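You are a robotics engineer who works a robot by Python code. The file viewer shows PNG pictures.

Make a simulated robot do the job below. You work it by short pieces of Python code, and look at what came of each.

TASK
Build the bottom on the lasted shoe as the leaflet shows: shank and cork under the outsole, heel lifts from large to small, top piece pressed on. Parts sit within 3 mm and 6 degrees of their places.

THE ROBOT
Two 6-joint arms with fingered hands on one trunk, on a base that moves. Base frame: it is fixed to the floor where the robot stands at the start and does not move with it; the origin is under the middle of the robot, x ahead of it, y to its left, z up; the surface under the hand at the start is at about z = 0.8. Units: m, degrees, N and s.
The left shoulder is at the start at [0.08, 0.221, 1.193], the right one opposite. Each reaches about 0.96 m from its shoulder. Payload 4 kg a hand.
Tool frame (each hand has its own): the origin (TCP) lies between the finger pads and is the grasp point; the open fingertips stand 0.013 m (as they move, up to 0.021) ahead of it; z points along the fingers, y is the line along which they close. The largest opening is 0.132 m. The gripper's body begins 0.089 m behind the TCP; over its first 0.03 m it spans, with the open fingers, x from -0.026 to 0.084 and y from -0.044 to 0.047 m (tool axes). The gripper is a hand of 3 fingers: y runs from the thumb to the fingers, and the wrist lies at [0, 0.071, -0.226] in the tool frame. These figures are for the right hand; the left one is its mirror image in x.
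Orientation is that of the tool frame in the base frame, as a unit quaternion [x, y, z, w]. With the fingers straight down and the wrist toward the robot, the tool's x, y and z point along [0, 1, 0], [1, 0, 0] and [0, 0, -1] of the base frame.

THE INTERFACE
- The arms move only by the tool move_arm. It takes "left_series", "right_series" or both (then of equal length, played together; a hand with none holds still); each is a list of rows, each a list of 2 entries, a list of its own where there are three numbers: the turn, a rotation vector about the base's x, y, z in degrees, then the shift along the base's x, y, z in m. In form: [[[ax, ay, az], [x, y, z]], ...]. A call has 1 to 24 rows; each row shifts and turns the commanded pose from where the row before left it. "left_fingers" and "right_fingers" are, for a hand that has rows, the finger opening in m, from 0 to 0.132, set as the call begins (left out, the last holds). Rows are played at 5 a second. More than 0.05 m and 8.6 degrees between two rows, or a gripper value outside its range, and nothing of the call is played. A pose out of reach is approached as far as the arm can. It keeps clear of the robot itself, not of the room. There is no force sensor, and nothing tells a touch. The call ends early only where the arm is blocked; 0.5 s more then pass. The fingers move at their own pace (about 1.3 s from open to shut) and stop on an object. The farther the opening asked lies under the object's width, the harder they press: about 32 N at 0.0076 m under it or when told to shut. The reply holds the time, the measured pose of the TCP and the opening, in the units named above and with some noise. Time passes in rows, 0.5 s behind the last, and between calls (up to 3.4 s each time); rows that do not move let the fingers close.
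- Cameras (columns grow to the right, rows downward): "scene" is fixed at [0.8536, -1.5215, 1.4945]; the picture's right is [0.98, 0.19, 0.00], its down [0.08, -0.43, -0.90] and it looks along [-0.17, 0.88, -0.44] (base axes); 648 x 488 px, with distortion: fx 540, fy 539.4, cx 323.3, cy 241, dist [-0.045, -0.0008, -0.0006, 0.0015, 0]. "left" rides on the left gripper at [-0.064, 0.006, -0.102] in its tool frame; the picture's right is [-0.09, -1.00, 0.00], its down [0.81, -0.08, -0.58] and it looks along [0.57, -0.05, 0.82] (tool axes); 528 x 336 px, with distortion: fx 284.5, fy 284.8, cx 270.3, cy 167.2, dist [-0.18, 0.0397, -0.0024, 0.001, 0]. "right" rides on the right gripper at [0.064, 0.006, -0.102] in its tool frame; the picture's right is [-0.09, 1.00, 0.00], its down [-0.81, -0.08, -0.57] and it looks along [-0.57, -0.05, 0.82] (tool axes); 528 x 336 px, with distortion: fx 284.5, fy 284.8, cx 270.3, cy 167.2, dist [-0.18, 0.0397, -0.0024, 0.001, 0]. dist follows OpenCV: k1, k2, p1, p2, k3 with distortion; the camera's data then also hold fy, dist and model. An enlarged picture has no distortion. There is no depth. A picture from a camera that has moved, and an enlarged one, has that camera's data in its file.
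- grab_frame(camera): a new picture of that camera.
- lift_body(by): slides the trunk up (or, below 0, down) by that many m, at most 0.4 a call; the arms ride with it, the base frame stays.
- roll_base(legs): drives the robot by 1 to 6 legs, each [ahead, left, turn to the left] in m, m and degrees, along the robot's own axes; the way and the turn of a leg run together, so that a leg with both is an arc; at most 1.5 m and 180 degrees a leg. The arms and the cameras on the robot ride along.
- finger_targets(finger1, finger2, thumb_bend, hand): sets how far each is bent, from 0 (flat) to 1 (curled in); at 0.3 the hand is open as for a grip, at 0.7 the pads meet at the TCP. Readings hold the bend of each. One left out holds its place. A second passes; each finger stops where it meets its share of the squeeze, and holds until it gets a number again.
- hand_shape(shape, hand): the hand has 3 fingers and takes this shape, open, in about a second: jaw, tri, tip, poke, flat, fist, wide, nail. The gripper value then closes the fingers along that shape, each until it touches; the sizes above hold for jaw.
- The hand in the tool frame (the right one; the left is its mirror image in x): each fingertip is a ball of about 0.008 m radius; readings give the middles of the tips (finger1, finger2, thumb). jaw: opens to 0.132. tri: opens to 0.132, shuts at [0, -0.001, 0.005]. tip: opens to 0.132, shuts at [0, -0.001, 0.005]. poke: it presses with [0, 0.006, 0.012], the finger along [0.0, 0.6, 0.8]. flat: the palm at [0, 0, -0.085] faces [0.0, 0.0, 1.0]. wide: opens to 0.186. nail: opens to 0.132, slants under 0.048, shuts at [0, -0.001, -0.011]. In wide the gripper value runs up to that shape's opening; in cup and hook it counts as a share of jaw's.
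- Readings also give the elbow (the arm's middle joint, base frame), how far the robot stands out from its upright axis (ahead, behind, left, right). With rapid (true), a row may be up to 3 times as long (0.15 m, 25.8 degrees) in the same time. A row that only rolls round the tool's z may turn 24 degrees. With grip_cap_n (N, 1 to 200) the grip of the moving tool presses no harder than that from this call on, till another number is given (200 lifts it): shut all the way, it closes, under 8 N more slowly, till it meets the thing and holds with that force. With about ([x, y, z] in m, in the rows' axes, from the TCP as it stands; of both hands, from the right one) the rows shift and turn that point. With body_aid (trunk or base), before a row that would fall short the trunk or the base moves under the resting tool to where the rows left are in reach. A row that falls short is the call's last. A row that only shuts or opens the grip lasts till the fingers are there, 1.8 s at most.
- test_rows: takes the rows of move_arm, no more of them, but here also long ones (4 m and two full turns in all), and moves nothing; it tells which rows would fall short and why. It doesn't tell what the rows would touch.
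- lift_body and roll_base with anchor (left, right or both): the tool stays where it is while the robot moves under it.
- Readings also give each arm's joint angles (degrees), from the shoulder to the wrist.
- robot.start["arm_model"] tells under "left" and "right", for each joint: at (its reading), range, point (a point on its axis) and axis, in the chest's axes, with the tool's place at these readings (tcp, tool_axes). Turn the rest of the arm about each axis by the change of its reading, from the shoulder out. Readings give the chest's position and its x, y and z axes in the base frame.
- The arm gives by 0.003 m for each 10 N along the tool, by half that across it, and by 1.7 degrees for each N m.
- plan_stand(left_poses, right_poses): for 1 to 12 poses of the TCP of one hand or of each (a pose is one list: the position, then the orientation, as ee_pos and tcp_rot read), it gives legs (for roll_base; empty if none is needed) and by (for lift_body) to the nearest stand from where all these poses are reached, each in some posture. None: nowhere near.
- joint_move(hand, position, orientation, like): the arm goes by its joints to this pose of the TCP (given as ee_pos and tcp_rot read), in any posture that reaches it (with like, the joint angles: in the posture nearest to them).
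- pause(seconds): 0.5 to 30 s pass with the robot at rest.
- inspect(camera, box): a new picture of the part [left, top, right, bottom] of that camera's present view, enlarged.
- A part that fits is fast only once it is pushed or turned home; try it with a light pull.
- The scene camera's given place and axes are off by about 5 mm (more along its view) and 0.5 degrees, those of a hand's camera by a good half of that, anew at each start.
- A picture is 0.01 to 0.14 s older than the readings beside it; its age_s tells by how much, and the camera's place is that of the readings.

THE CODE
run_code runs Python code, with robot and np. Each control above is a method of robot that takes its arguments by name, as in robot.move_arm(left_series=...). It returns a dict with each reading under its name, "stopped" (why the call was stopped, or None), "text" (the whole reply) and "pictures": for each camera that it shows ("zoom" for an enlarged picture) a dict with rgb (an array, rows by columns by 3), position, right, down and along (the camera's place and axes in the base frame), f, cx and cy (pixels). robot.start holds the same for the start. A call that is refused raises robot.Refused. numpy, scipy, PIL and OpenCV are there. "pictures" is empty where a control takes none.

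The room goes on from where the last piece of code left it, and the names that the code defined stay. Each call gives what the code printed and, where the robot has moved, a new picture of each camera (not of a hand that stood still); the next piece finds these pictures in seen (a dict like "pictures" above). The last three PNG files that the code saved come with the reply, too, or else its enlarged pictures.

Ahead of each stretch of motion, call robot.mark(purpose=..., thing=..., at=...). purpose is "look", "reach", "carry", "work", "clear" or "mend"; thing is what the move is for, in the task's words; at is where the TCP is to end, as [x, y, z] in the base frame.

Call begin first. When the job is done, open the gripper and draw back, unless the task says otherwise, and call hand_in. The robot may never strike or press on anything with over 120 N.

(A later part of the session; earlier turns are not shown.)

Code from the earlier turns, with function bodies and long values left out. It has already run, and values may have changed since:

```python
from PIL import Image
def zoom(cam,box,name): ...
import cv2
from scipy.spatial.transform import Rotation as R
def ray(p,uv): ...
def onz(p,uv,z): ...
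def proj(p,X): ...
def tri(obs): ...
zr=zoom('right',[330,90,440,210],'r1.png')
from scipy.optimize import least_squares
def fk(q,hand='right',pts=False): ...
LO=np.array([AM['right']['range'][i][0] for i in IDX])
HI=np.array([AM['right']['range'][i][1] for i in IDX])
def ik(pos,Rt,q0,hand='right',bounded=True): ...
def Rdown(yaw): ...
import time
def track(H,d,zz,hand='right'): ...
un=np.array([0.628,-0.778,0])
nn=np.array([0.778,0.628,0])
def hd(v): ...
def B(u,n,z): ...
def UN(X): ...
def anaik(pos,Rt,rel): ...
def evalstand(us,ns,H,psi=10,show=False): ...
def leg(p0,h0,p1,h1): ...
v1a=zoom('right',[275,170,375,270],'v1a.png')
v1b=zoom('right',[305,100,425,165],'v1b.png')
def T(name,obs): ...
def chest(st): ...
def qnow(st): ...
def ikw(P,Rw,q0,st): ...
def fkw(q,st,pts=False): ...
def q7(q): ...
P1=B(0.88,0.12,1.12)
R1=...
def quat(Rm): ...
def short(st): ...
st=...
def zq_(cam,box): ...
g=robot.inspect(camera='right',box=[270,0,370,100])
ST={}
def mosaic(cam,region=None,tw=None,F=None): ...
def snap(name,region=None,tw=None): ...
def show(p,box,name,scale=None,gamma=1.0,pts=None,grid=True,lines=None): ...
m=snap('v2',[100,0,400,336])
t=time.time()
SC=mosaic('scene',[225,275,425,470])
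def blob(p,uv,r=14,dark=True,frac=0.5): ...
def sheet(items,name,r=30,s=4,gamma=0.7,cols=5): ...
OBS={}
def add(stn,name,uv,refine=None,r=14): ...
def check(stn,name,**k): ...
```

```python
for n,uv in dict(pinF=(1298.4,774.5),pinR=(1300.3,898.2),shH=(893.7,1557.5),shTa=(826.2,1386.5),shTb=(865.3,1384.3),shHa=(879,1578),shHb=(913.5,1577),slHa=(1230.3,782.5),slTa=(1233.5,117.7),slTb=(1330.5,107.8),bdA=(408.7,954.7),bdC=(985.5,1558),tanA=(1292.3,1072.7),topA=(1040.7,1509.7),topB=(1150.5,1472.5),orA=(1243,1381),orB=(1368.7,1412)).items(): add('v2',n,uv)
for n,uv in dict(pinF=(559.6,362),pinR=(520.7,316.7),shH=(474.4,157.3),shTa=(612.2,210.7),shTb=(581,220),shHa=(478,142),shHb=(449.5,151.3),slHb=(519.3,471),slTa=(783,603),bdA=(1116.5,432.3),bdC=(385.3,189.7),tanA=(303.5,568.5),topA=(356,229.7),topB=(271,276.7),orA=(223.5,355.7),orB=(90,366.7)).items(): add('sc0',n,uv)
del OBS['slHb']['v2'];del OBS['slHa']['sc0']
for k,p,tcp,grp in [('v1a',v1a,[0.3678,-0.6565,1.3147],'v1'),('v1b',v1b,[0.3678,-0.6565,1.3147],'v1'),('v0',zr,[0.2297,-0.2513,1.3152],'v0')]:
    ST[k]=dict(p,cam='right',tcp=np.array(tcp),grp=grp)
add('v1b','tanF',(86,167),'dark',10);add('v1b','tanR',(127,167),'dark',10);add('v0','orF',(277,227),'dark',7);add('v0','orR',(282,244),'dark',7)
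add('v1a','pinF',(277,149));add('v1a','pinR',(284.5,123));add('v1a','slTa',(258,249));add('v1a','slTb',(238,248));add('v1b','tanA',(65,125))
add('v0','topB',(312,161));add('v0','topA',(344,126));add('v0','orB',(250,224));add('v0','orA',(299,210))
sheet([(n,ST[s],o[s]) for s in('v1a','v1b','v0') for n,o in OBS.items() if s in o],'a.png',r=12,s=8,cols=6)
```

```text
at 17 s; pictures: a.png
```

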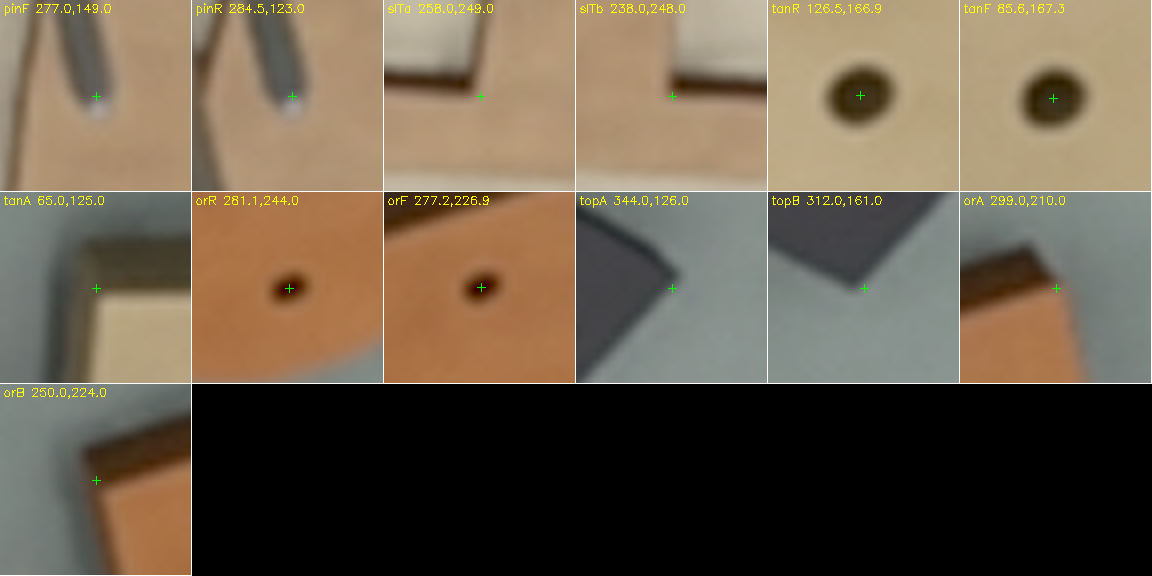

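```python
add('v1a','pinF',(277.2,150.6));add('v1a','pinR',(284.4,124.5));add('v1a','slTa',(257.2,248.8));add('v1a','slTb',(237.7,247.8));add('v1b','tanA',(65,125.6))
add('v0','topB',(311,161.5));add('v0','topA',(345.3,124.6));add('v0','orB',(250.6,225.1));add('v0','orA',(299.5,209.3))
def axes(p):
    M=np.array([p['right'],p['down'],p['along']]).T
    U,_,Vt=np.linalg.svd(M);return U@Vt
CAL=dict(mount=np.zeros(6),scene=np.zeros(6),grp={})
def grp(s): return ST[s].get('grp',s)
def campose(p,g=None,cal=None):
    cal=cal or CAL
    Rc=axes(p);pos=np.array(p['position'],float)
    if p['cam']=='scene':
        d=cal['scene'];return pos+Rc@d[:3],Rc@R.from_rotvec(d[3:]).as_matrix()
    d=cal['mount'];pos=pos+Rc@d[:3];Rc=Rc@R.from_rotvec(d[3:]).as_matrix()
    if g in cal['grp']:
        e=cal['grp'][g];Q=R.from_rotvec(e[3:]).as_matrix();pos=p['tcp']+e[:3]+Q@(pos-p['tcp']);Rc=Q@Rc
    return pos,Rc
def cam(s):
    p=ST[s];pos,Rc=campose(p,grp(s));return dict(p,position=pos,right=Rc[:,0],down=Rc[:,1],along=Rc[:,2])
PT={};SIGP=0.0003;SIGR=np.radians(0.12)
EXTRA=[]
def BA(verbose=True,sig=0.6):
    names=[n for n,o in OBS.items() if len({grp(s) if ST[s]['cam']!='scene' else 'sc' for s in o})>=2]
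    gs=sorted({grp(s) for n in names for s in OBS[n] if ST[s]['cam']!='scene'})
    for n in names:
        if n not in PT: PT[n]=tri([(cam(s),uv) for s,uv in OBS[n].items()])[0]
    x0=np.r_[CAL['mount'],CAL['scene'],np.concatenate([CAL['grp'].get(g,np.zeros(6)) for g in gs]),np.concatenate([PT[n] for n in names])]
    ss=sorted({s for n in names for s in OBS[n]})
    ob={s:(np.array([i for i,n in enumerate(names) if s in OBS[n]]),np.array([OBS[n][s] for n in names if s in OBS[n]])) for s in ss}
    def unpack(x):
        return dict(mount=x[:6],scene=x[6:12],grp={g:x[12+6*i:18+6*i] for i,g in enumerate(gs)}),x[12+6*len(gs):].reshape(-1,3)
    def f(x,det=False):
        cal,X=unpack(x);rs=[];D={}
        for s in ss:
            p=ST[s];pos,Rc=campose(p,grp(s),cal);c=(X[ob[s][0]]-pos)@Rc
            e=p['f']*c[:,:2]/c[:,2:]+[p['cx'],p['cy']]-ob[s][1];D[s]=e
            sg=np.sqrt(sig**2+(0.00007*p['f']/c[:,2:])**2)
            rs.append((e/sg).ravel())
        rs.append(cal['mount']/np.r_[[0.002]*3,[np.radians(0.25)]*3]);rs.append(cal['scene']/np.r_[0.004,0.004,0.008,[np.radians(0.4)]*3])
        for g in gs: rs.append(cal['grp'][g]/np.r_[[SIGP]*3,[SIGR]*3])
        for ex in EXTRA: rs.append(np.atleast_1d(ex(cal,dict(zip(names,X)))))
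        return D if det else np.concatenate(rs)
    s=least_squares(f,x0,x_scale=1e-3,loss='soft_l1',f_scale=2.5)
    cal,X=unpack(s.x);CAL['mount']=cal['mount'];CAL['scene']=cal['scene'];CAL['grp'].update(cal['grp'])
    cov=np.linalg.inv(s.jac.T@s.jac);sd=np.sqrt(np.diag(cov))
    for n,P in zip(names,X): PT[n]=P
    if verbose:
        mm=np.r_[[1000]*3,[57.3]*3]
        print('cost',round(s.cost,1),'n',len(s.fun)-len(x0));print('mount',(cal['mount']*mm).round(2),'+-',(sd[:6]*mm).round(2));print('scene',(cal['scene']*mm).round(2),'+-',(sd[6:12]*mm).round(2))
        D=f(s.x,True)
        for g in gs: print(' ',g,(cal['grp'][g]*mm).round(2))
        for s_ in ss:
            e=np.linalg.norm(D[s_],axis=1);print('  ',s_,len(e),'rms',np.sqrt((e**2).mean()).round(2),'worst',names[ob[s_][0][e.argmax()]],e.max().round(1))
    return {n:sd[12+6*len(gs)+3*i:15+6*len(gs)+3*i] for i,n in enumerate(names)}
sd=BA()
for n in PT: print(n,(UN(PT[n])*1000).round(1),(sd[n]*1000).round(1))
for a,b in [('pinR','pinF'),('soR','soF'),('orR','orF'),('tanR','tanF'),('shTa','shTb'),('shHa','shHb'),('shH','shTa'),('slTa','slTb'),('orA','orB'),('topA','topB')]: print(a,b,round(np.linalg.norm(PT[a]-PT[b])*1000,2),round(hd(PT[b]-PT[a]),2))
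```

```text
cost 9.6 n 45
mount [-0.28 -1.67 -0.02 -0.01 -0.1   0.11] +- [1.   1.35 1.78 0.11 0.11 0.14]
scene [ 0.44 -2.38 -5.41 -0.47  0.12  0.17] +- [2.32 2.56 3.76 0.13 0.14 0.15]
  v0 [ 0.   -0.06  0.02 -0.08 -0.03 -0.05]
  v1 [-0.04  0.06 -0.01  0.07  0.06  0.02]
  v2 [ 0.03 -0.   -0.03  0.05 -0.02  0.01]
   sc0 21 rms 0.32 worst topB 0.8
   v0 6 rms 0.37 worst topB 0.7
   v1a 4 rms 0.34 worst slTb 0.5
   v1b 3 rms 0.31 worst tanF 0.4
   v2 23 rms 0.29 worst topB 0.7
tanR [732.7  92.6 810.2] [0.8 0.8 2.7]
tanF [734.6  68.6 809.9] [0.8 0.8 2.7]
brR [645.6 112.8 809.7] [0.8 0.9 2.8]
orR [612.7  38.1 809.8] [0.8 0.8 2.8]
orF [590.3  46.4 809.8] [0.8 0.8 2.8]
soF [559.6 312.5 826.7] [1.2 1.8 3. ]
soR [535.6 312.7 826.7] [1.3 1.9 3. ]
pinF [852.8  75.  980.4] [0.8 0.8 2.2]
pinR [828.8  75.2 980.3] [0.8 0.8 2.2]
shH [524.2 207.7 819.4] [1.1 1.4 2.9]
shTa [629.6 213.2 854.5] [1.  1.1 2.7]
shTb [629.4 200.3 854.4] [1.  1.1 2.7]
shHa [513.8 214.5 818.6] [1.1 1.5 2.9]
shHb [513.  201.7 817.8] [1.1 1.4 2.9]
slTa [960.4  81.9 974.4] [1.1 1.2 2.2]
slTb [960.2  66.5 974.7] [1.1 1.2 2.4]
bdA [772.9 340.9 804.3] [1.5 1.3 2.8]
bdC [507.4 175.4 804.4] [1.1 1.3 3. ]
tanA [709.1  52.6 809.5] [0.7 0.7 2.7]
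topA [531.9 151.7 807.3] [0.9 1.  2.8]
topB [546.6 109.2 807.7] [0.9 0.9 2.8]
orA [587.2  73.4 809.8] [0.8 0.8 2.8]
orB [569.8  28.1 809.3] [0.8 0.8 2.8]
pinR pinF 23.95 -51.5
soR soF 24.06 -51.64
orR orF 23.98 108.46
tanR tanF 24.04 -136.71
shTa shTb 12.92 -142.0
shHa shHb 12.86 -144.76
shH shTa 111.31 -48.08
slTa slTb 15.41 -141.74
orA orB 48.51 -162.01
topA topB 44.91 -122.05
at 17 s; pictures: none, as the robot has not moved
```

```python
show(ST['sc0'],[430,120,640,310],'a.png',gamma=0.8)
show(ST['v2'],[780,1320,1000,1600],'b.png',gamma=0.8)
hs=mosaic('scene',[295,215,410,290],tw=108)
show(hs,[0,0,hs['rgb'].shape[1],hs['rgb'].shape[0]],'c.png',gamma=0.7)
```

```text
at 17 s; pictures: a.png, b.png, c.png
```

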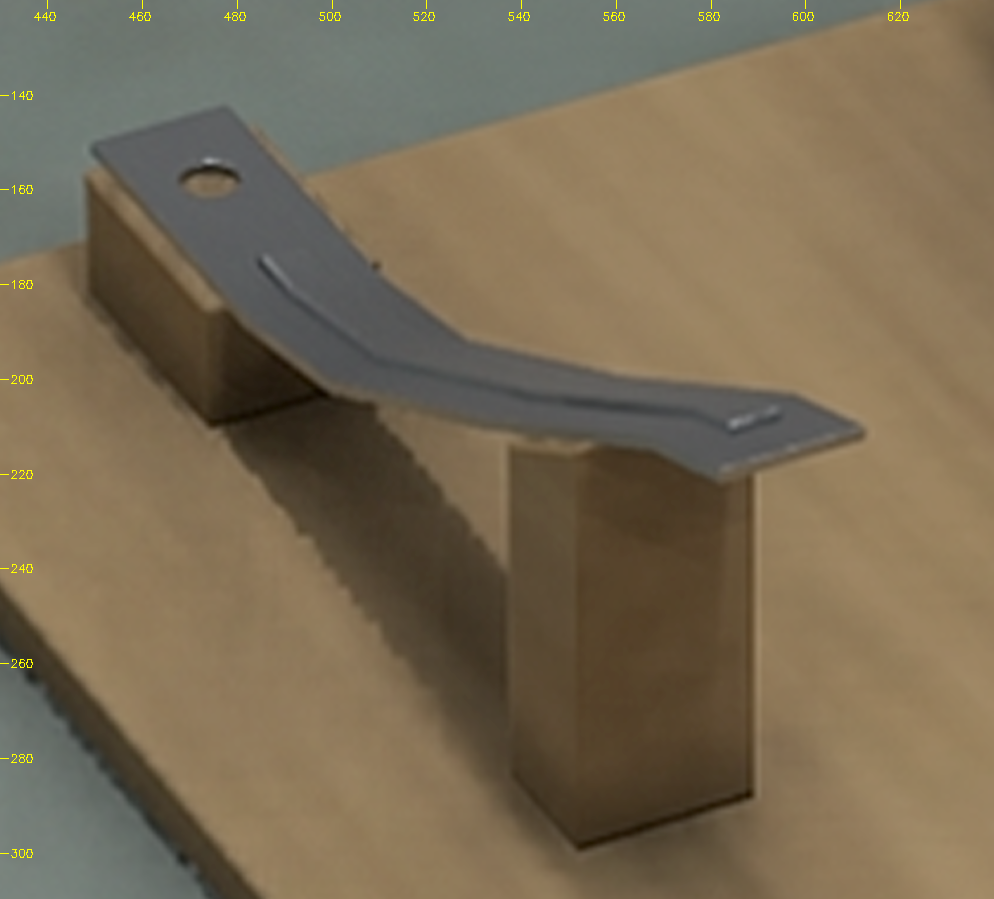

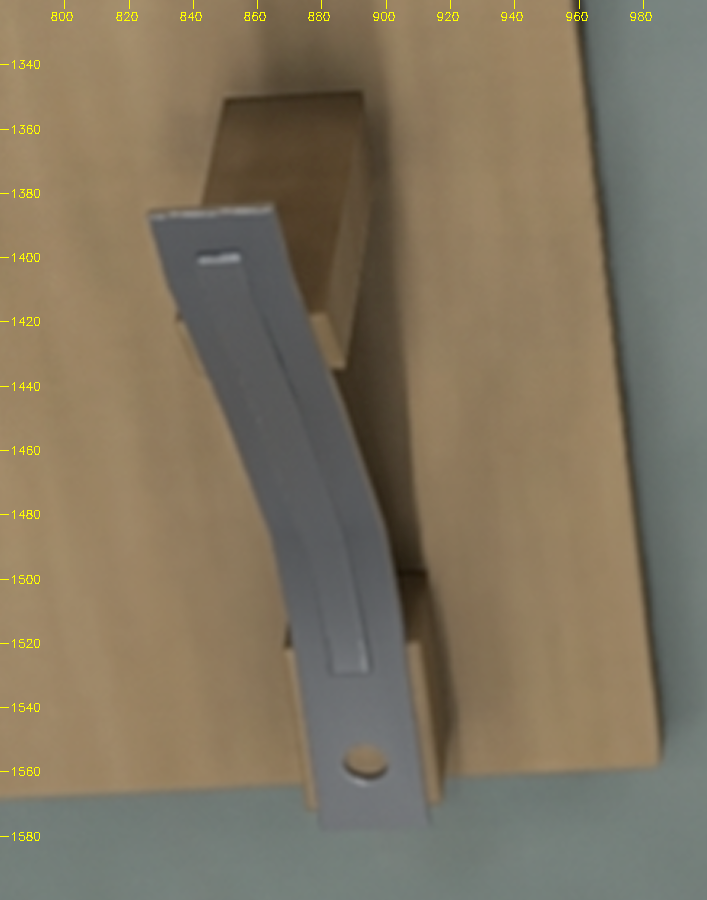

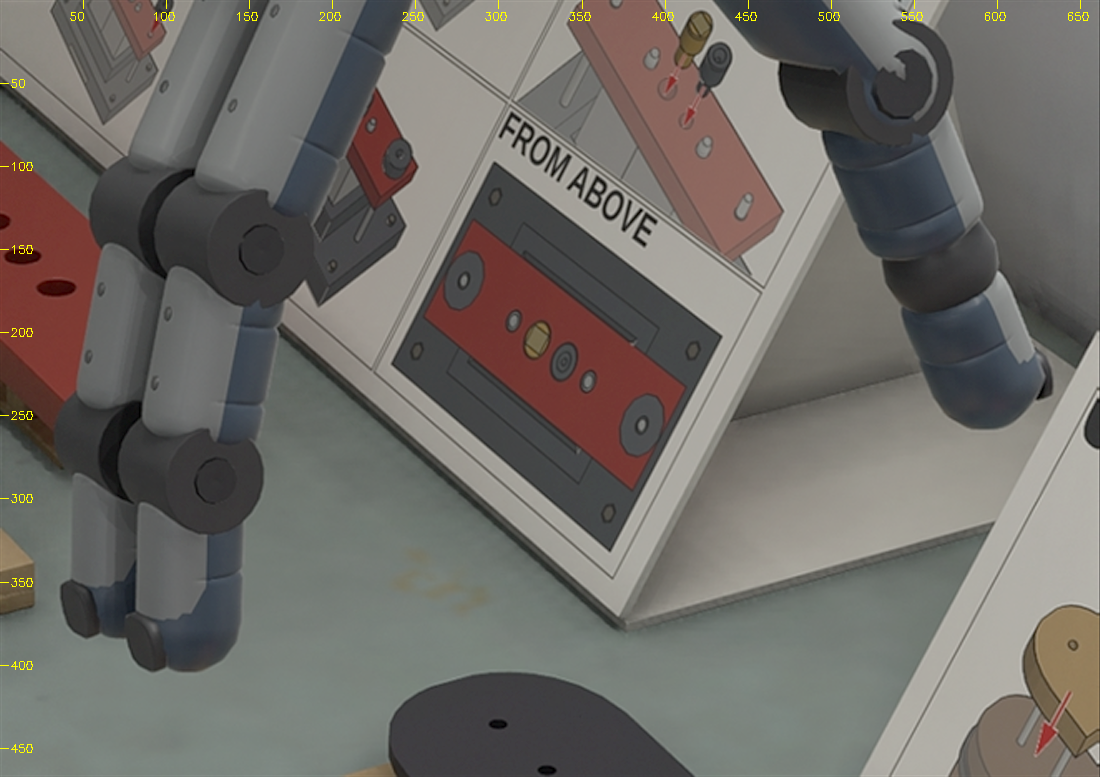

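```python
def onplane(p,uv,P,N):
    o,d=ray(p,uv);return o+d*((P-o)@N)/(d@N)
Zv=np.array([0,0,1.])
ush=np.array([np.cos(np.radians(-51.55)),np.sin(np.radians(-51.55)),0]);nsh=np.cross(Zv,ush)
sc=cam('sc0');c2=cam('v2')
print('far edge');
for uv in [(478,142),(510,178),(519,185),(528,191),(545,195),(562,199),(580,201),(598,203),(612,210.5)]: print((UN(onplane(sc,uv,PT['shTa'],nsh))*1000).round(1))
print('posts')
for uv in [(475,210),(448,183),(553,299.5),(589,288),(538,283)]: print((UN(onz(sc,uv,0.8044))*1000).round(1))
print('slot far rim')
for uv in [(569,459),(590,483),(612,510),(632,530),(650,544),(700,564),(755,582),(783,603)]: print((UN(onplane(sc,uv,PT['slTa'],nsh))*1000).round(1))
show(ST['sc0'],[490,300,820,640],'a.png',gamma=0.8)
show(ST['sc0'],[670,570,1040,900],'b.png',gamma=0.8)
```

```text
far edge
[514.2 214.1 819.1]
[543.4 213.9 818.8]
[551.4 213.8 820.2]
[559.4 213.8 822. ]
[574.2 213.6 828.9]
[588.7 213.5 835.6]
[603.7 213.4 843.5]
[618.3 213.3 851.2]
[629.4 213.2 854.5]
posts
[537.8 200.9 804.4]
[515.2 199.8 804.4]
[606.4 200.3 804.4]
[606.2 215.9 804.4]
[594.1 200.2 804.4]
slot far rim
[843.3  82.9 937.4]
[856.2  82.8 938. ]
[869.4  82.7 938. ]
[881.1  82.6 939.5]
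[891.4  82.5 942.2]
[918.7  82.3 955.7]
[946.7  82.  970.8]
[960.3  81.9 974.4]
at 17 s; pictures: a.png, b.png
```

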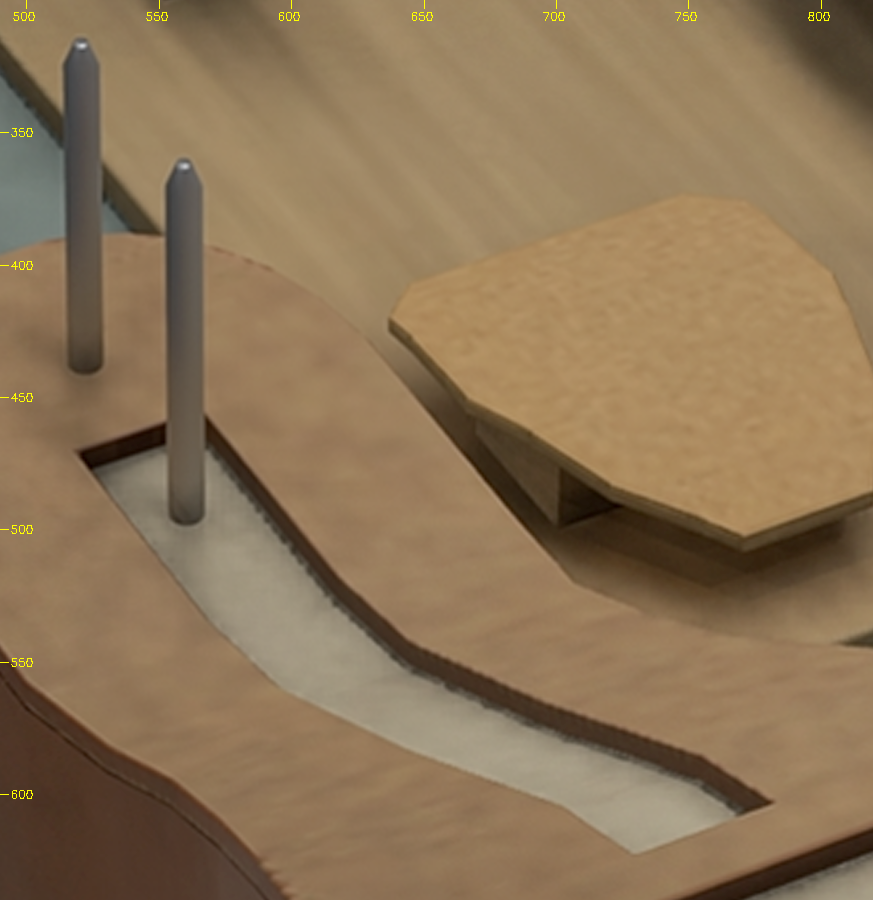

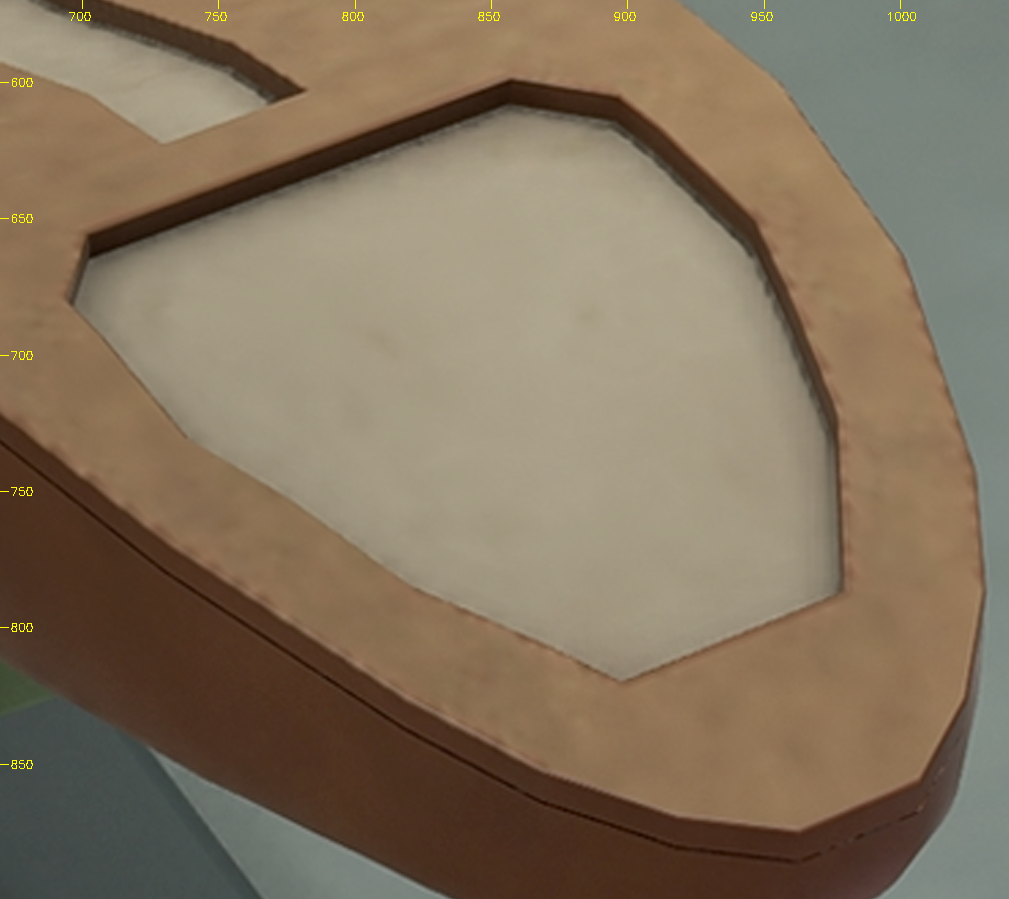

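```python
from scipy.interpolate import PchipInterpolator
from scipy.spatial.transform import RotationSpline,Slerp
CMD=[P1.copy(),R1.copy()]
def mkrows(poses,start=None):
    P,Q=start or CMD;rows=[]
    for p,Rm in poses:
        rows.append([np.degrees(R.from_matrix(Rm@Q.T).as_rotvec()).tolist(),(np.array(p)-P).tolist()]);P,Q=np.array(p),Rm
    return rows
def path(wps,v=0.04,w=7.5,n=None,start=None,ease=True):
    wps=[tuple(start or CMD)]+list(wps)
    Ps=np.array([p for p,_ in wps]);Rs=R.from_matrix(np.array([q for _,q in wps]))
    seg=np.maximum(np.linalg.norm(np.diff(Ps,axis=0),axis=1)/v,np.degrees((Rs[1:]*Rs[:-1].inv()).magnitude())/w)+1e-6
    s=np.r_[0,np.cumsum(seg)]
    fp=PchipInterpolator(s,Ps) if len(wps)>2 else (lambda t:Ps[0]+np.outer(t/s[-1],Ps[1]-Ps[0]))
    fr=Slerp(s,Rs)
    N=n or max(1,int(np.ceil(s[-1]+(1.5 if ease and s[-1]>1 else 0))))
    while True:
        wt=np.ones(N)
        if ease and N>=3: wt[0]=0.55;wt[-1]=0.35
        if ease and N>=5: wt[-2]=0.75
        t=np.minimum(np.cumsum(wt)/wt.sum()*s[-1],s[-1])
        out=list(zip(fp(t),fr(t).as_matrix()));rows=mkrows(out,start)
        if max(np.linalg.norm(r[1]) for r in rows)<0.049 and max(np.linalg.norm(r[0]) for r in rows)<8.5: return out
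        N+=1
LOG=[]
def play(poses,fingers=None,**kw):
    global st
    for i in range(0,len(poses),24):
        ch=poses[i:i+24];a=dict(right_series=mkrows(ch))
        if fingers is not None and i==0: a['right_fingers']=fingers
        st=robot.move_arm(**a,**kw);CMD[0],CMD[1]=np.array(ch[-1][0]),ch[-1][1]
        if st['stopped']: print('STOPPED',st['text']);break
    short(st);P,Q=meas()
    print('   meas-cmd mm(u,n,z)',((P-CMD[0])@np.c_[un,nn,Zv]*1000).round(2),'deg',(np.degrees(R.from_matrix(Q@CMD[1].T).as_rotvec())@np.c_[un,nn,Zv]).round(2))
    LOG.append((CMD[0].copy(),CMD[1].copy(),P,Q,st['right_grip_width'],st['right_fingertips']))
    return st
def meas(): return np.array(st['right_ee_pos']),R.from_quat(st['right_tcp_rot']).as_matrix()
def checkpath(poses,every=1):
    q=qnow(st).astype(float)
    for i,(p,Rm) in enumerate(poses):
        q,e=ikw(p,Rm,q,st)
        if i%every==0 or i==len(poses)-1 or e>1e-3: print(i,UN(p),q.round(0),'err',round(e,4),'margin',np.min(np.r_[q-LO,HI-q]).round(1))
def rot(ax,deg): return R.from_rotvec(np.array(ax)/np.linalg.norm(ax)*np.radians(deg)).as_matrix()
Rsh=rot(nsh,-25)@Rdown(hd(-nsh));print(Rsh[:,2]@un)
Gsh=B(0.573,0.2073,0.8277)
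pre=Gsh-Rsh[:,2]*0.055
pp=path([(B(0.68,0.18,1.02),rot(nsh,-22)@Rdown(hd(-nsh))),(pre,Rsh)])
checkpath(pp)
print(robot.test_rows(right_series=mkrows(pp))['text'])
```

```text
0.4225344597188334
0 [0.8604 0.1264 1.1142] [ 57.  11. 108.  20. -82. 131.] err 0.0 margin 33.3
1 [0.8261 0.1375 1.1019] [ 52.   8. 111.  16. -78. 134.] err 0.0 margin 36.5
2 [0.793  0.1479 1.0877] [ 47.   5. 112.  12. -75. 137.] err 0.0 margin 34.7
3 [0.7611 0.1575 1.0716] [ 41.   2. 112.   8. -71. 141.] err 0.0 margin 30.7
4 [0.7306 0.1664 1.054 ] [ 36.  -0. 111.   3. -67. 146.] err 0.0 margin 26.2
5 [0.7014 0.1744 1.0352] [ 31.  -2. 109.  -2. -63. 151.] err 0.0 margin 21.0
6 [0.6736 0.1815 1.0154] [ 26.  -3. 107.  -7. -59. 157.] err 0.0 margin 15.3
7 [0.6469 0.1879 0.9932] [ 21.  -3. 103. -11. -56. 163.] err 0.0 margin 9.4
8 [0.6213 0.1938 0.9682] [ 17.  -3.  99. -16. -53. 169.] err 0.0 margin 2.9
9 [0.5969 0.199  0.9409] [ 14.  -3.  94. -18. -50. 172.] err 0.0384 margin 0.0
10 [0.5737 0.2034 0.9116] [ 12.  -2.  89. -17. -46. 172.] err 0.1019 margin 0.0
11 [0.5571 0.2063 0.8886] [ 11.  -1.  85. -16. -43. 172.] err 0.1476 margin 0.0
12 [0.5496 0.2074 0.8775] [ 10.  -1.  83. -15. -41. 172.] err 0.1683 margin 0.0
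right hand would fall short: row 10, 11, 12, 13 (row 10: joint 6 at its end (1 is at the shoulder); short by 0.014 m and 1.0 degrees; another posture of the arm reaches the last pose; with body_aid the robot looks for a place from which the rows are in reach)
right fingertips at the last pose, as now bent (base frame): [[0.578, -0.578, 0.878], [0.565, -0.561, 0.868], [0.688, -0.476, 0.874]]
at 17 s; pictures: scene
```

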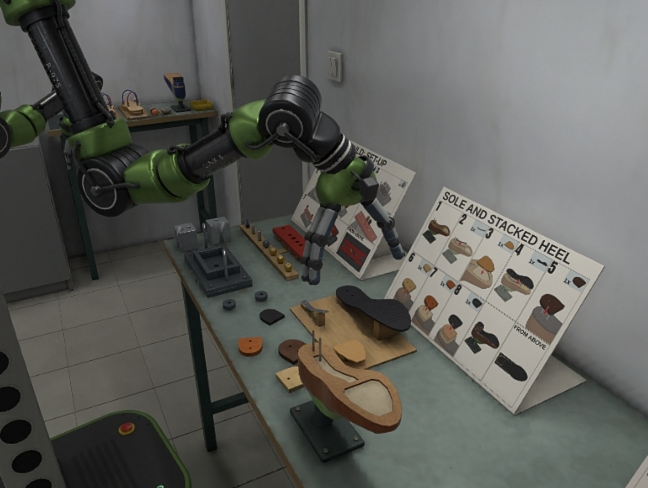

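```python
def Rt_(yaw,tilt=0): return rot(nsh,-tilt)@Rdown(yaw)
PA={'shank':(0.573,0.207,0.832,218.5,25),'shankPre':(0.553,0.207,0.885,218.5,25),'shankP':(0.9,0.075,0.955,218.5,25),'cork':(0.728,0.207,0.83,218.5,0),'corkP':(0.995,0.075,0.985,218.5,0),
'sole':(0.61,0.312,0.84,218.5,25),'solePre':(0.595,0.312,0.90,218.5,25),'soleP':(0.905,0.075,0.955,218.5,25)}
PB={'brown':(0.655,0.117,0.815,238,0),'heelH':(0.845,0.075,1.02,219,0),'heelL':(0.845,0.075,0.96,219,0),'tan':(0.733,0.079,0.82,403,0),'tanP':(0.845,0.075,1.01,489,0),'tanL':(0.845,0.075,0.97,489,0),
'orange':(0.596,0.044,0.82,378.5,0),'top':(0.525,0.126,0.82,238,0)}
def ev(us,ns,H,PP,show=False):
    Rb=R.from_euler('z',48.1,degrees=True).as_matrix();sh=B(us,ns,H);ch=sh-Rb@np.array([0.078,-0.2207,0]);m=[]
    for k,(u,n,z,yaw,t) in PP.items():
        P=B(u,n,z);rel=yaw-hd(P-sh)
        q,e=anaik(Rb.T@(P-ch),Rb.T@Rt_(yaw,t),rel)
        mg=np.min(np.r_[q-LO,HI-q]-[0,0,10,0,0,0,0,0,0,0,0,0]) if e<2e-3 else -e*100
        m.append(mg)
        if show: print(k,q.round(0),round(mg,1))
    return '%5.1f %-9s'%(min(m),list(PP)[int(np.argmin(m))])
c,Rc=chest(st);print('shoulder now',UN(c+Rc@[0.078,-0.2207,0]))
for ns in (-0.19,-0.22):
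  for H in (1.40,1.45,1.50,1.555):
    print(ns,H,'A',' | '.join(ev(us,ns,H,PA) for us in (0.34,0.37,0.40,0.43)),'  B',' | '.join(ev(us,ns,H,PB) for us in (0.34,0.37,0.40,0.43)))
```

```text
shoulder now [ 0.4854 -0.2329  1.5555]
-0.19 1.4 A  19.9 shankPre  |  14.8 shankPre  |   9.5 shankPre  |   4.3 shankPre    B -33.8 orange    | -35.2 orange    | -36.3 orange    | -36.9 orange   
-0.19 1.45 A  -0.8 corkP     |  13.0 shankPre  |   7.1 shankPre  |   1.2 shankPre    B -21.3 orange    | -23.1 orange    | -24.5 orange    | -25.4 orange   
-0.19 1.5 A  -7.1 corkP     |  10.9 shankPre  |   4.2 shankPre  |  -2.1 shankPre    B  -6.7 orange    |  -9.2 orange    | -11.1 orange    | -12.5 orange   
-0.19 1.555 A -15.6 corkP     |  -6.4 corkP     |  -0.3 shank     |  -5.4 shankPre    B  -1.4 tan       |   5.0 orange    |   3.6 orange    |   2.6 orange   
-0.22 1.4 A  11.9 corkP     |  13.5 shankPre  |   8.7 shankPre  |   3.8 shankPre    B -35.1 orange    | -36.7 orange    | -37.8 orange    | -38.5 orange   
-0.22 1.45 A  -3.8 corkP     |  11.6 shankPre  |   6.1 shankPre  |   0.8 shankPre    B -22.0 orange    | -24.0 orange    | -25.5 orange    | -26.5 orange   
-0.22 1.5 A -10.1 corkP     |  -1.0 corkP     |   3.1 shankPre  |  -2.6 shankPre    B  -6.4 orange    |  -9.2 orange    | -11.3 orange    | -12.8 orange   
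-0.22 1.555 A -18.6 corkP     |  -9.5 corkP     |  -2.7 sole      |  -6.2 shank       B  -6.5 tan       |  -1.1 tan       |   4.1 orange    |   3.0 orange
at 17 s; pictures: none, as the robot has not moved
```

```python
dB=-0.10*un+0.018*nn;dH=-0.125
pre=Gsh-Rsh[:,2]*0.06
Pa=pre-dB-np.array([0,0,dH])
pp=path([(Pa,Rsh)]);checkpath(pp,3)
robot.mark(purpose='reach',thing='shank',at=Gsh.tolist())
play(pp,fingers=0.034)
m=snap('v3',[100,0,420,336])
show(m,[0,0,m['rgb'].shape[1],m['rgb'].shape[0]],'a.png')
```

```text
0 [0.863  0.125  1.1119] [ 57.  11. 108.  20. -81. 130.] err 0.0 margin 33.7
3 [0.7719 0.1522 1.0676] [ 43.   2. 111.   9. -70. 139.] err 0.0 margin 32.6
6 [0.6808 0.1795 1.0233] [ 26.  -3. 108.  -7. -60. 156.] err 0.0 margin 16.3
8 [0.6474 0.1894 1.0071] [ 20.  -3. 105. -14. -58. 163.] err 0.0 margin 8.7
t 19.8 stopped None UN [0.6489 0.1895 1.0054] rot [ 0.2624 -0.3325 -0.9058] yaw 218.48 grip 0.0348 q [ 20.1  -3.3 105.  -13.8 -57.6 163. ] H 1.5564
   tips [[0.0118, 0.0246, 0.0048], [-0.0122, 0.0248, 0.0058], [0.0001, -0.026, 0.004]] [0.6, 0.6, 0.59] | 
   meas-cmd mm(u,n,z) [ 1.49  0.02 -1.68] deg [-0.1  -0.06  0.03]
v3 (1914, 1891, 3) 24 24.6 s
at 20 s; pictures: scene, right, a.png
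```

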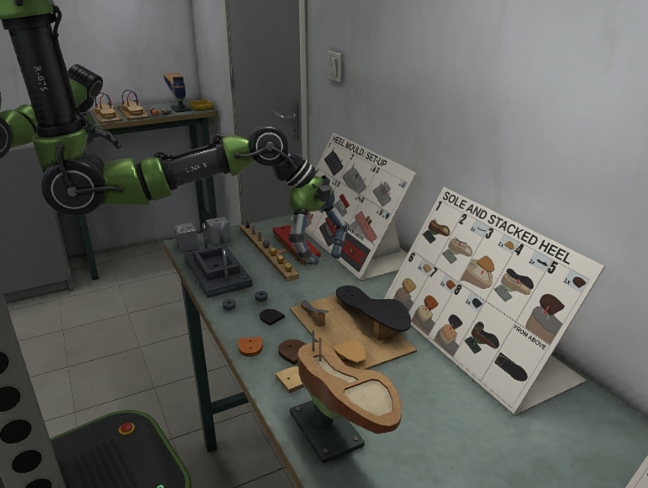

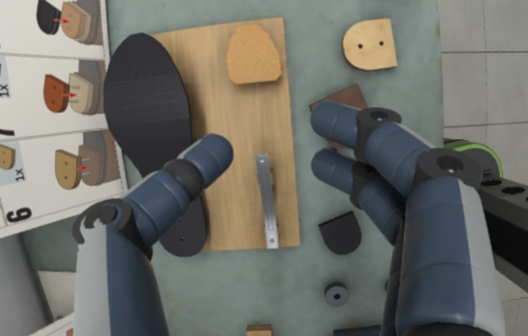

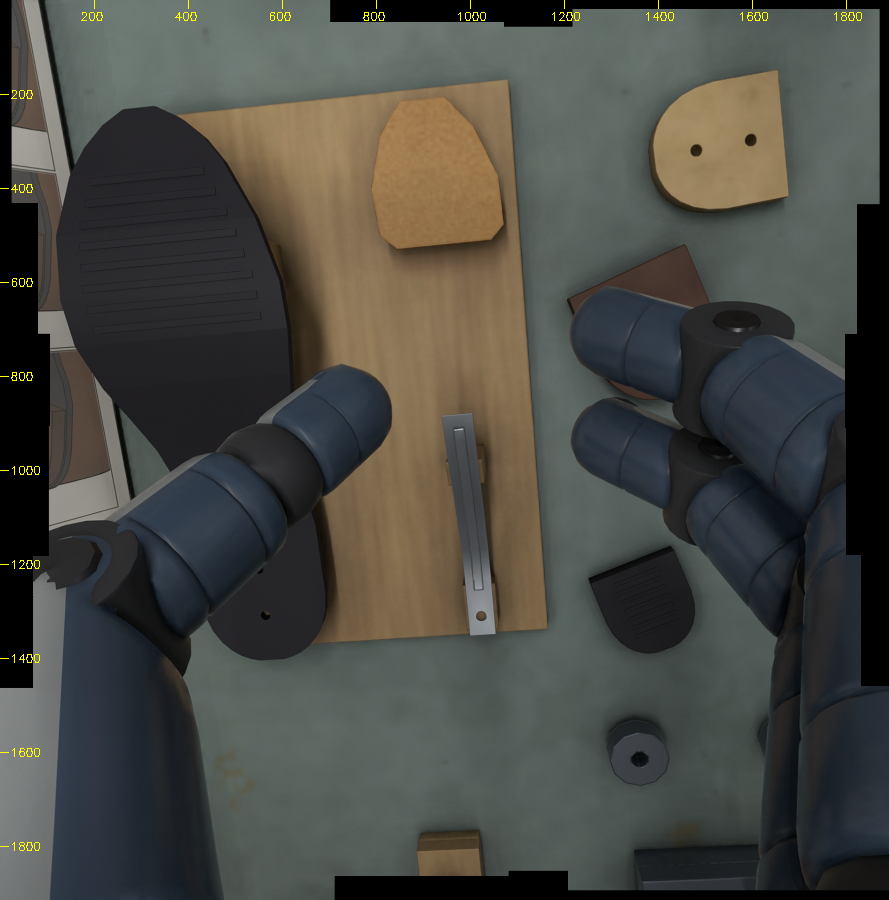

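```python
def predict(stn,names):
    c=cam(stn);return {n:proj(c,PT[n])[0] for n in names}
def corner(p,uv,w=5):
    g=p['rgb'].astype(np.float32).mean(2)
    return cv2.cornerSubPix(g,np.array([[uv]],np.float32),(w,w),(-1,-1),(3,40,0.01)).ravel().astype(float)
pr=predict('v3',['tanR','tanF','soR','shH','shTa','shTb','shHa','shHb','bdC','tanA','topA','topB'])
for n in ['tanR','tanF','soR']: add('v3',n,pr[n],'dark',22)
for n in ['shTa','shTb','shHa','shHb','bdC','tanA','topA','topB','shH']: add('v3',n,pr[n])
for n,uv in dict(bdB=(1080,170),tanB=(1653,149),brA=(1208,635),brB=(1454,520)).items(): add('v3',n,uv)
for n,uv in dict(bdB=(913,915),brA=(1002,1185),brB=(1154,1122)).items(): add('v2',n,uv)
for n,uv in dict(tanB=(381,660),brB=(409,497)).items(): add('sc0',n,uv)
sheet([(n,ST[s],o[s]) for s in('v3','v2','sc0') for n,o in OBS.items() if s in o and (s=='v3' or n in('bdB','tanB','brA','brB'))],'a.png',r=20,s=5,cols=6)
show(ST['v3'],[760,180,1100,560],'b.png',gamma=0.8)
show(ST['v2'],[700,940,930,1170],'c.png',gamma=0.8)
```

```text
at 20 s; pictures: a.png, b.png, c.png
```

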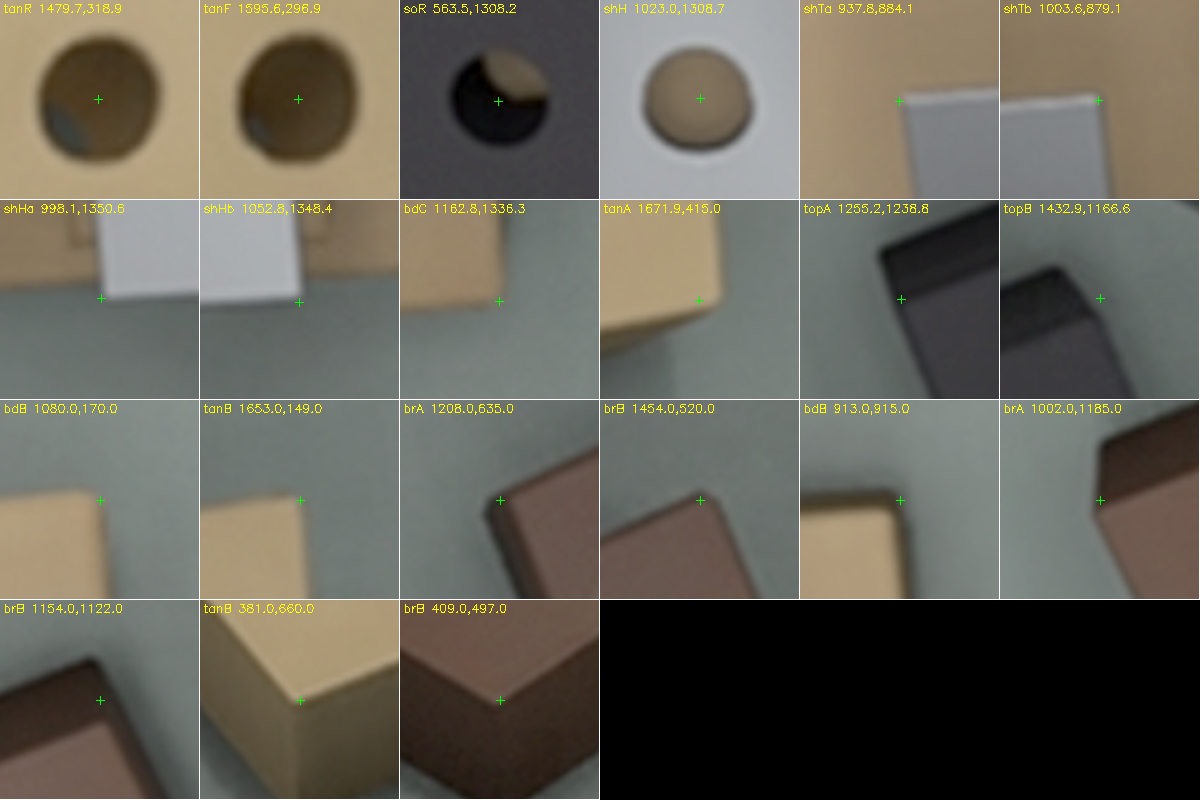

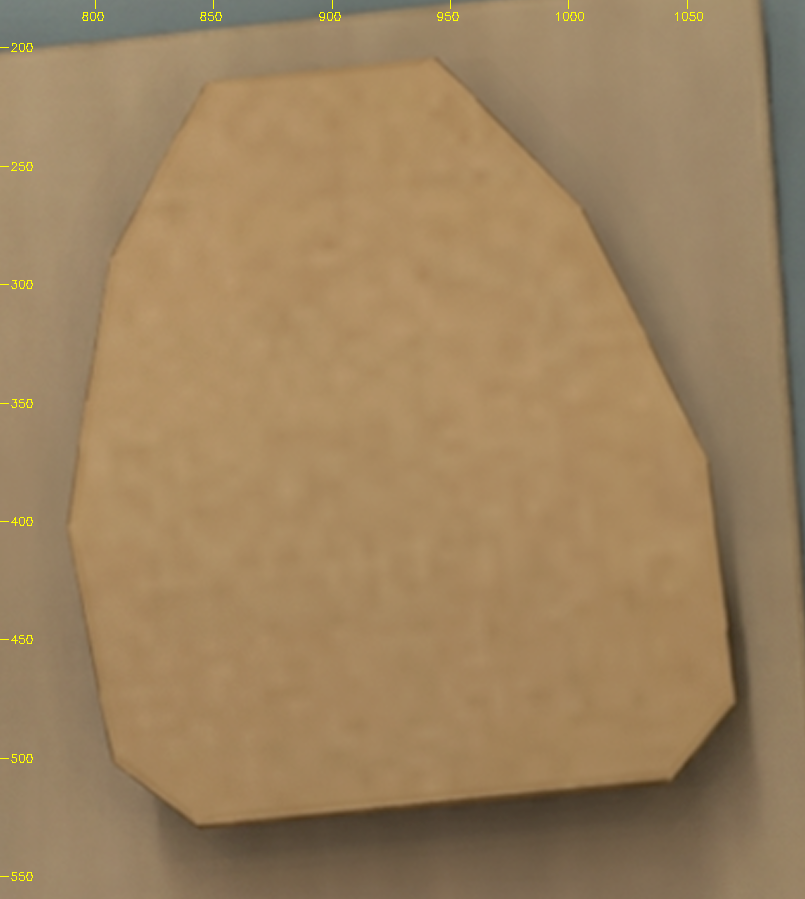

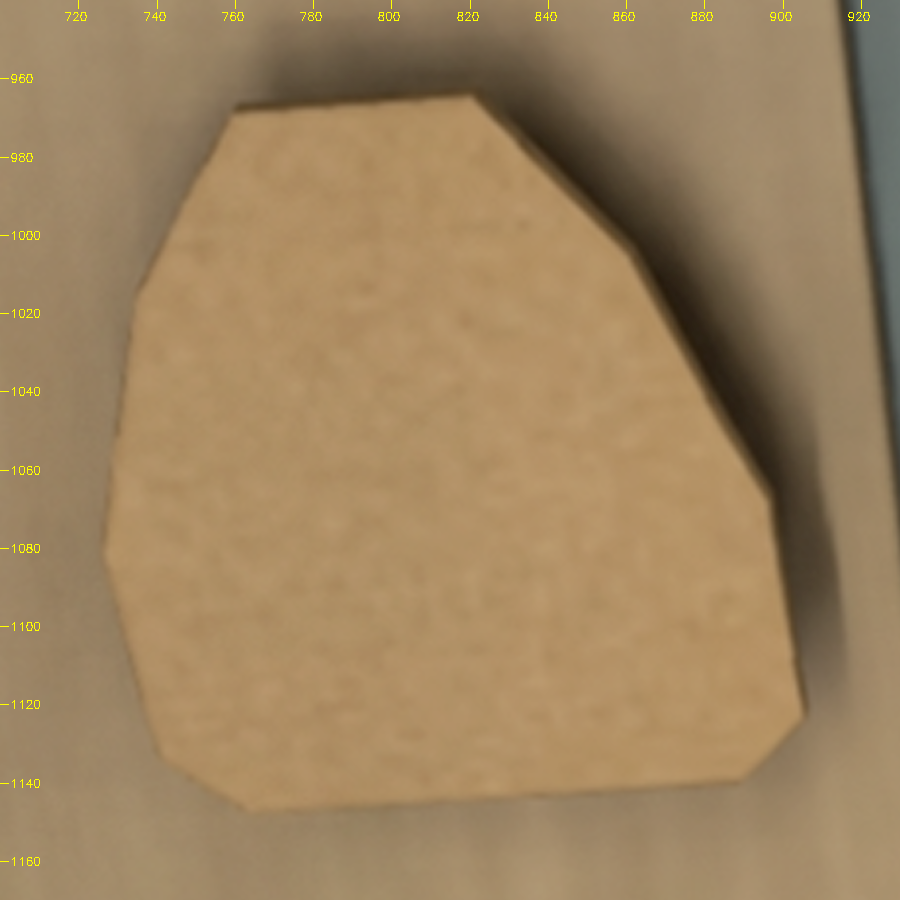

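```python
del OBS['soR']['v3']
for n,uv in dict(soR=(563.7,1308.0),shTa=(938.3,883.7),shTb=(1003.4,879.0),shHa=(998.7,1350.6),shHb=(1053.3,1348),bdC=(1163.5,1336),tanA=(1676.5,415.3),topA=(1255.2,1239.5),topB=(1432.2,1168.7),shH=(1022.7,1308.8),bdB=(1080,168.4),tanB=(1653.3,147.8),brA=(1207.8,635.3),brB=(1456.5,519.5)).items(): add('v3',n,uv)
for n,uv in dict(bdB=(912,916.5),brA=(1000.8,1187.8),brB=(1155.2,1126.2)).items(): add('v2',n,uv)
add('sc0','tanB',(380.7,660.4));add('sc0','brB',(408.7,498))
for i,uv in enumerate([(847,214.5),(944,204.5),(1005.5,267),(1058,373),(1070,474.5),(1042,505.5),(843,525),(808,499),(789.5,400),(807.5,288)]): add('v3','ck%d'%i,uv)
for i,uv in enumerate([(760,969),(820,965.7),(859.5,1005),(895.5,1068),(905,1123.5),(889.5,1140),(763.5,1147.3),(741.5,1133.5),(727,1081.5),(735,1016)]): add('v2','ck%d'%i,uv)
for i,uv in {4:(637,420),5:(645.3,407),3:(666.8,451.9),2:(721,484),1:(771.5,502.9),6:(748.4,374),7:(772,376.3),8:(804.3,402.8)}.items(): add('sc0','ck%d'%i,uv)
for i,uv in {6:(857.4,599),7:(897,604.8),8:(946.9,649.6),9:(977.3,724),0:(979.5,786.7),1:(898.5,820.5),2:(820.3,784.5),3:(738,730),4:(694.2,679.6),5:(701.9,656.2)}.items(): add('sc0','rk%d'%i,uv)
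add('sc0','slTb',(729.8,622.5))
sd=BA()
def pp_(names):
    for n in names: print(n,(UN(PT[n])*1000).round(1),(sd[n]*1000).round(1) if n in sd else '')
pp_(['pinR','pinF','shH','shTa','shTb','shHa','shHb','slTa','slTb','tanF','bdB']+['ck%d'%i for i in range(10)])
hh=st['robot x, y, heading'][2]
d=rot(Zv,-hh)@dB
st=robot.roll_base(legs=[[float(d[0]),float(d[1]),0]]);short(st)
st=robot.lift_body(by=dH);short(st);print(UN(pre))
```

```text
cost 27.4 n 103
mount [-0.29 -1.58  0.25 -0.03 -0.09  0.07] +- [0.86 1.04 1.74 0.1  0.1  0.12]
scene [ 0.34 -2.38 -3.58 -0.47  0.12  0.21] +- [1.71 1.98 2.27 0.1  0.09 0.13]
  v0 [ 0.01 -0.06  0.03 -0.1  -0.05 -0.05]
  v1 [-0.05  0.06  0.01  0.1   0.07  0.  ]
  v2 [-0.    0.02  0.01  0.03  0.02 -0.07]
  v3 [ 0.04 -0.03 -0.06  0.03 -0.04  0.13]
   sc0 32 rms 0.43 worst brB 0.9
   v0 6 rms 0.29 worst topB 0.4
   v1a 4 rms 0.38 worst slTb 0.6
   v1b 3 rms 0.48 worst tanA 0.5
   v2 36 rms 0.51 worst topB 1.2
   v3 26 rms 0.36 worst ck1 0.7
pinR [828.6  75.2 980.6] [0.6 0.7 1.6]
pinF [852.5  75.  980.7] [0.7 0.7 1.6]
shH [524.3 207.5 819.9] [0.7 0.8 1.9]
shTa [629.6 213.1 854.8] [0.7 0.7 1.7]
shTb [629.3 200.3 854.6] [0.6 0.7 1.7]
shHa [514.  214.2 819.2] [0.7 0.8 1.9]
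shHb [513.4 201.4 818.6] [0.7 0.8 1.9]
slTa [959.9  81.8 974.8] [0.8 0.8 1.6]
slTb [959.8  66.4 974.8] [0.8 0.8 1.6]
tanF [734.2  68.6 810.3] [0.6 0.6 1.7]
bdB [772.1 172.8 804.7] [0.7 0.7 1.7]
ck0 [763.5 221.2 819.4] [0.7 0.8 1.7]
ck1 [763.3 201.5 819.6] [0.7 0.8 1.7]
ck2 [749.5 190.1 822. ] [0.6 0.7 1.7]
ck3 [727.7 181.3 824. ] [0.6 0.7 1.7]
ck4 [707.7 180.6 824.2] [0.6 0.7 1.7]
ck5 [702.1 186.8 824. ] [0.6 0.7 1.7]
ck6 [702.4 228.6 823.6] [0.7 0.8 1.7]
ck7 [708.2 235.1 824.1] [0.7 0.8 1.7]
ck8 [727.8 236.4 825.1] [0.7 0.8 1.7]
ck9 [749.5 230.6 822.8] [0.7 0.8 1.7]
t 21.9 stopped None UN [0.5502 0.2067 1.0065] rot [ 0.2596 -0.3295 -0.9078] yaw 218.38 grip 0.0348 q [ 20.1  -3.4 105.2 -13.8 -57.7 162.9] H 1.5563
   tips [[0.0118, 0.0246, 0.0048], [-0.0122, 0.0248, 0.0058], [0.0001, -0.026, 0.004]] [0.6, 0.6, 0.59] | 
t 23.8 stopped None UN [0.5491 0.208  0.8831] rot [ 0.2616 -0.3297 -0.9071] yaw 218.54 grip 0.0348 q [ 20.2  -3.4 105.2 -13.7 -57.7 162.8] H 1.432
   tips [[0.0118, 0.0246, 0.0048], [-0.0122, 0.0248, 0.0058], [0.0001, -0.026, 0.004]] [0.6, 0.6, 0.59] | 
[0.5475 0.2074 0.8821]
at 24 s; pictures: scene, right, left
```

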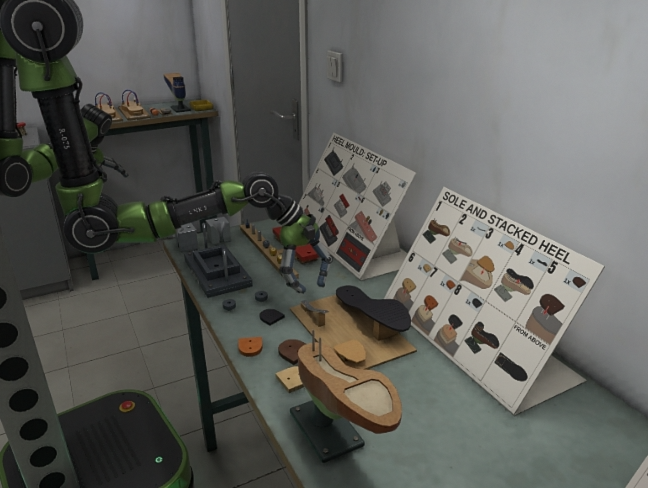

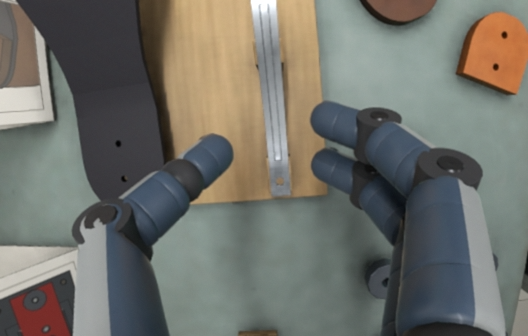

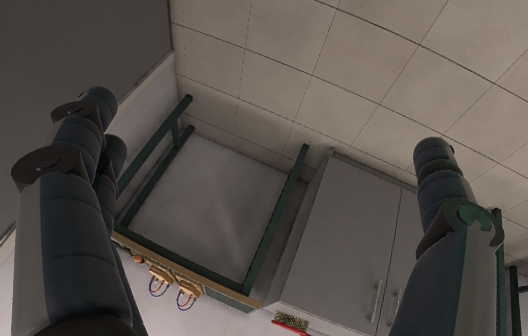

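```python
CMD[0],CMD[1]=meas()[0],Rsh
m=snap('v4')
pr=predict('v4',['soR','soF','shH','shHa','shHb','bdC','orF','orR','orA','orB'])
for n in ['soR','soF','orF','orR']: add('v4',n,pr[n],'dark',30)
for n in ['shH','shHa','shHb','bdC','orA','orB']: add('v4',n,pr[n])
check('v4','a.png',r=30,s=4)
c4=cam('v4');P,Q=meas()
tips=[P+Q@np.array(t) for t in st['right_fingertips']]
def ballsil(c,X,r=0.008):
    d=X-c['position'];L=np.linalg.norm(d);d/=L;a=np.cross(d,[0,0,1.]);a/=np.linalg.norm(a);b=np.cross(d,a);t=np.linspace(0,2*np.pi,60)[:,None]
    return proj(c,X-d*r*r/L+r*np.sqrt(1-r*r/L/L)*(np.cos(t)*a+np.sin(t)*b))
uv=proj(c4,np.array(tips));print(uv)
show(m,[uv[2,0]-200,uv[0,1]-200,uv[0,0]+200,uv[1,1]+250],'b.png',gamma=0.7,lines=[ballsil(c4,t) for t in tips])
```

```text
v4 (2080, 3276, 3) 36 40.2 s
[[1973.9404  810.2843]
 [1968.5984 1037.9446]
 [1399.8498  982.6797]]
at 24 s; pictures: a.png, b.png
```

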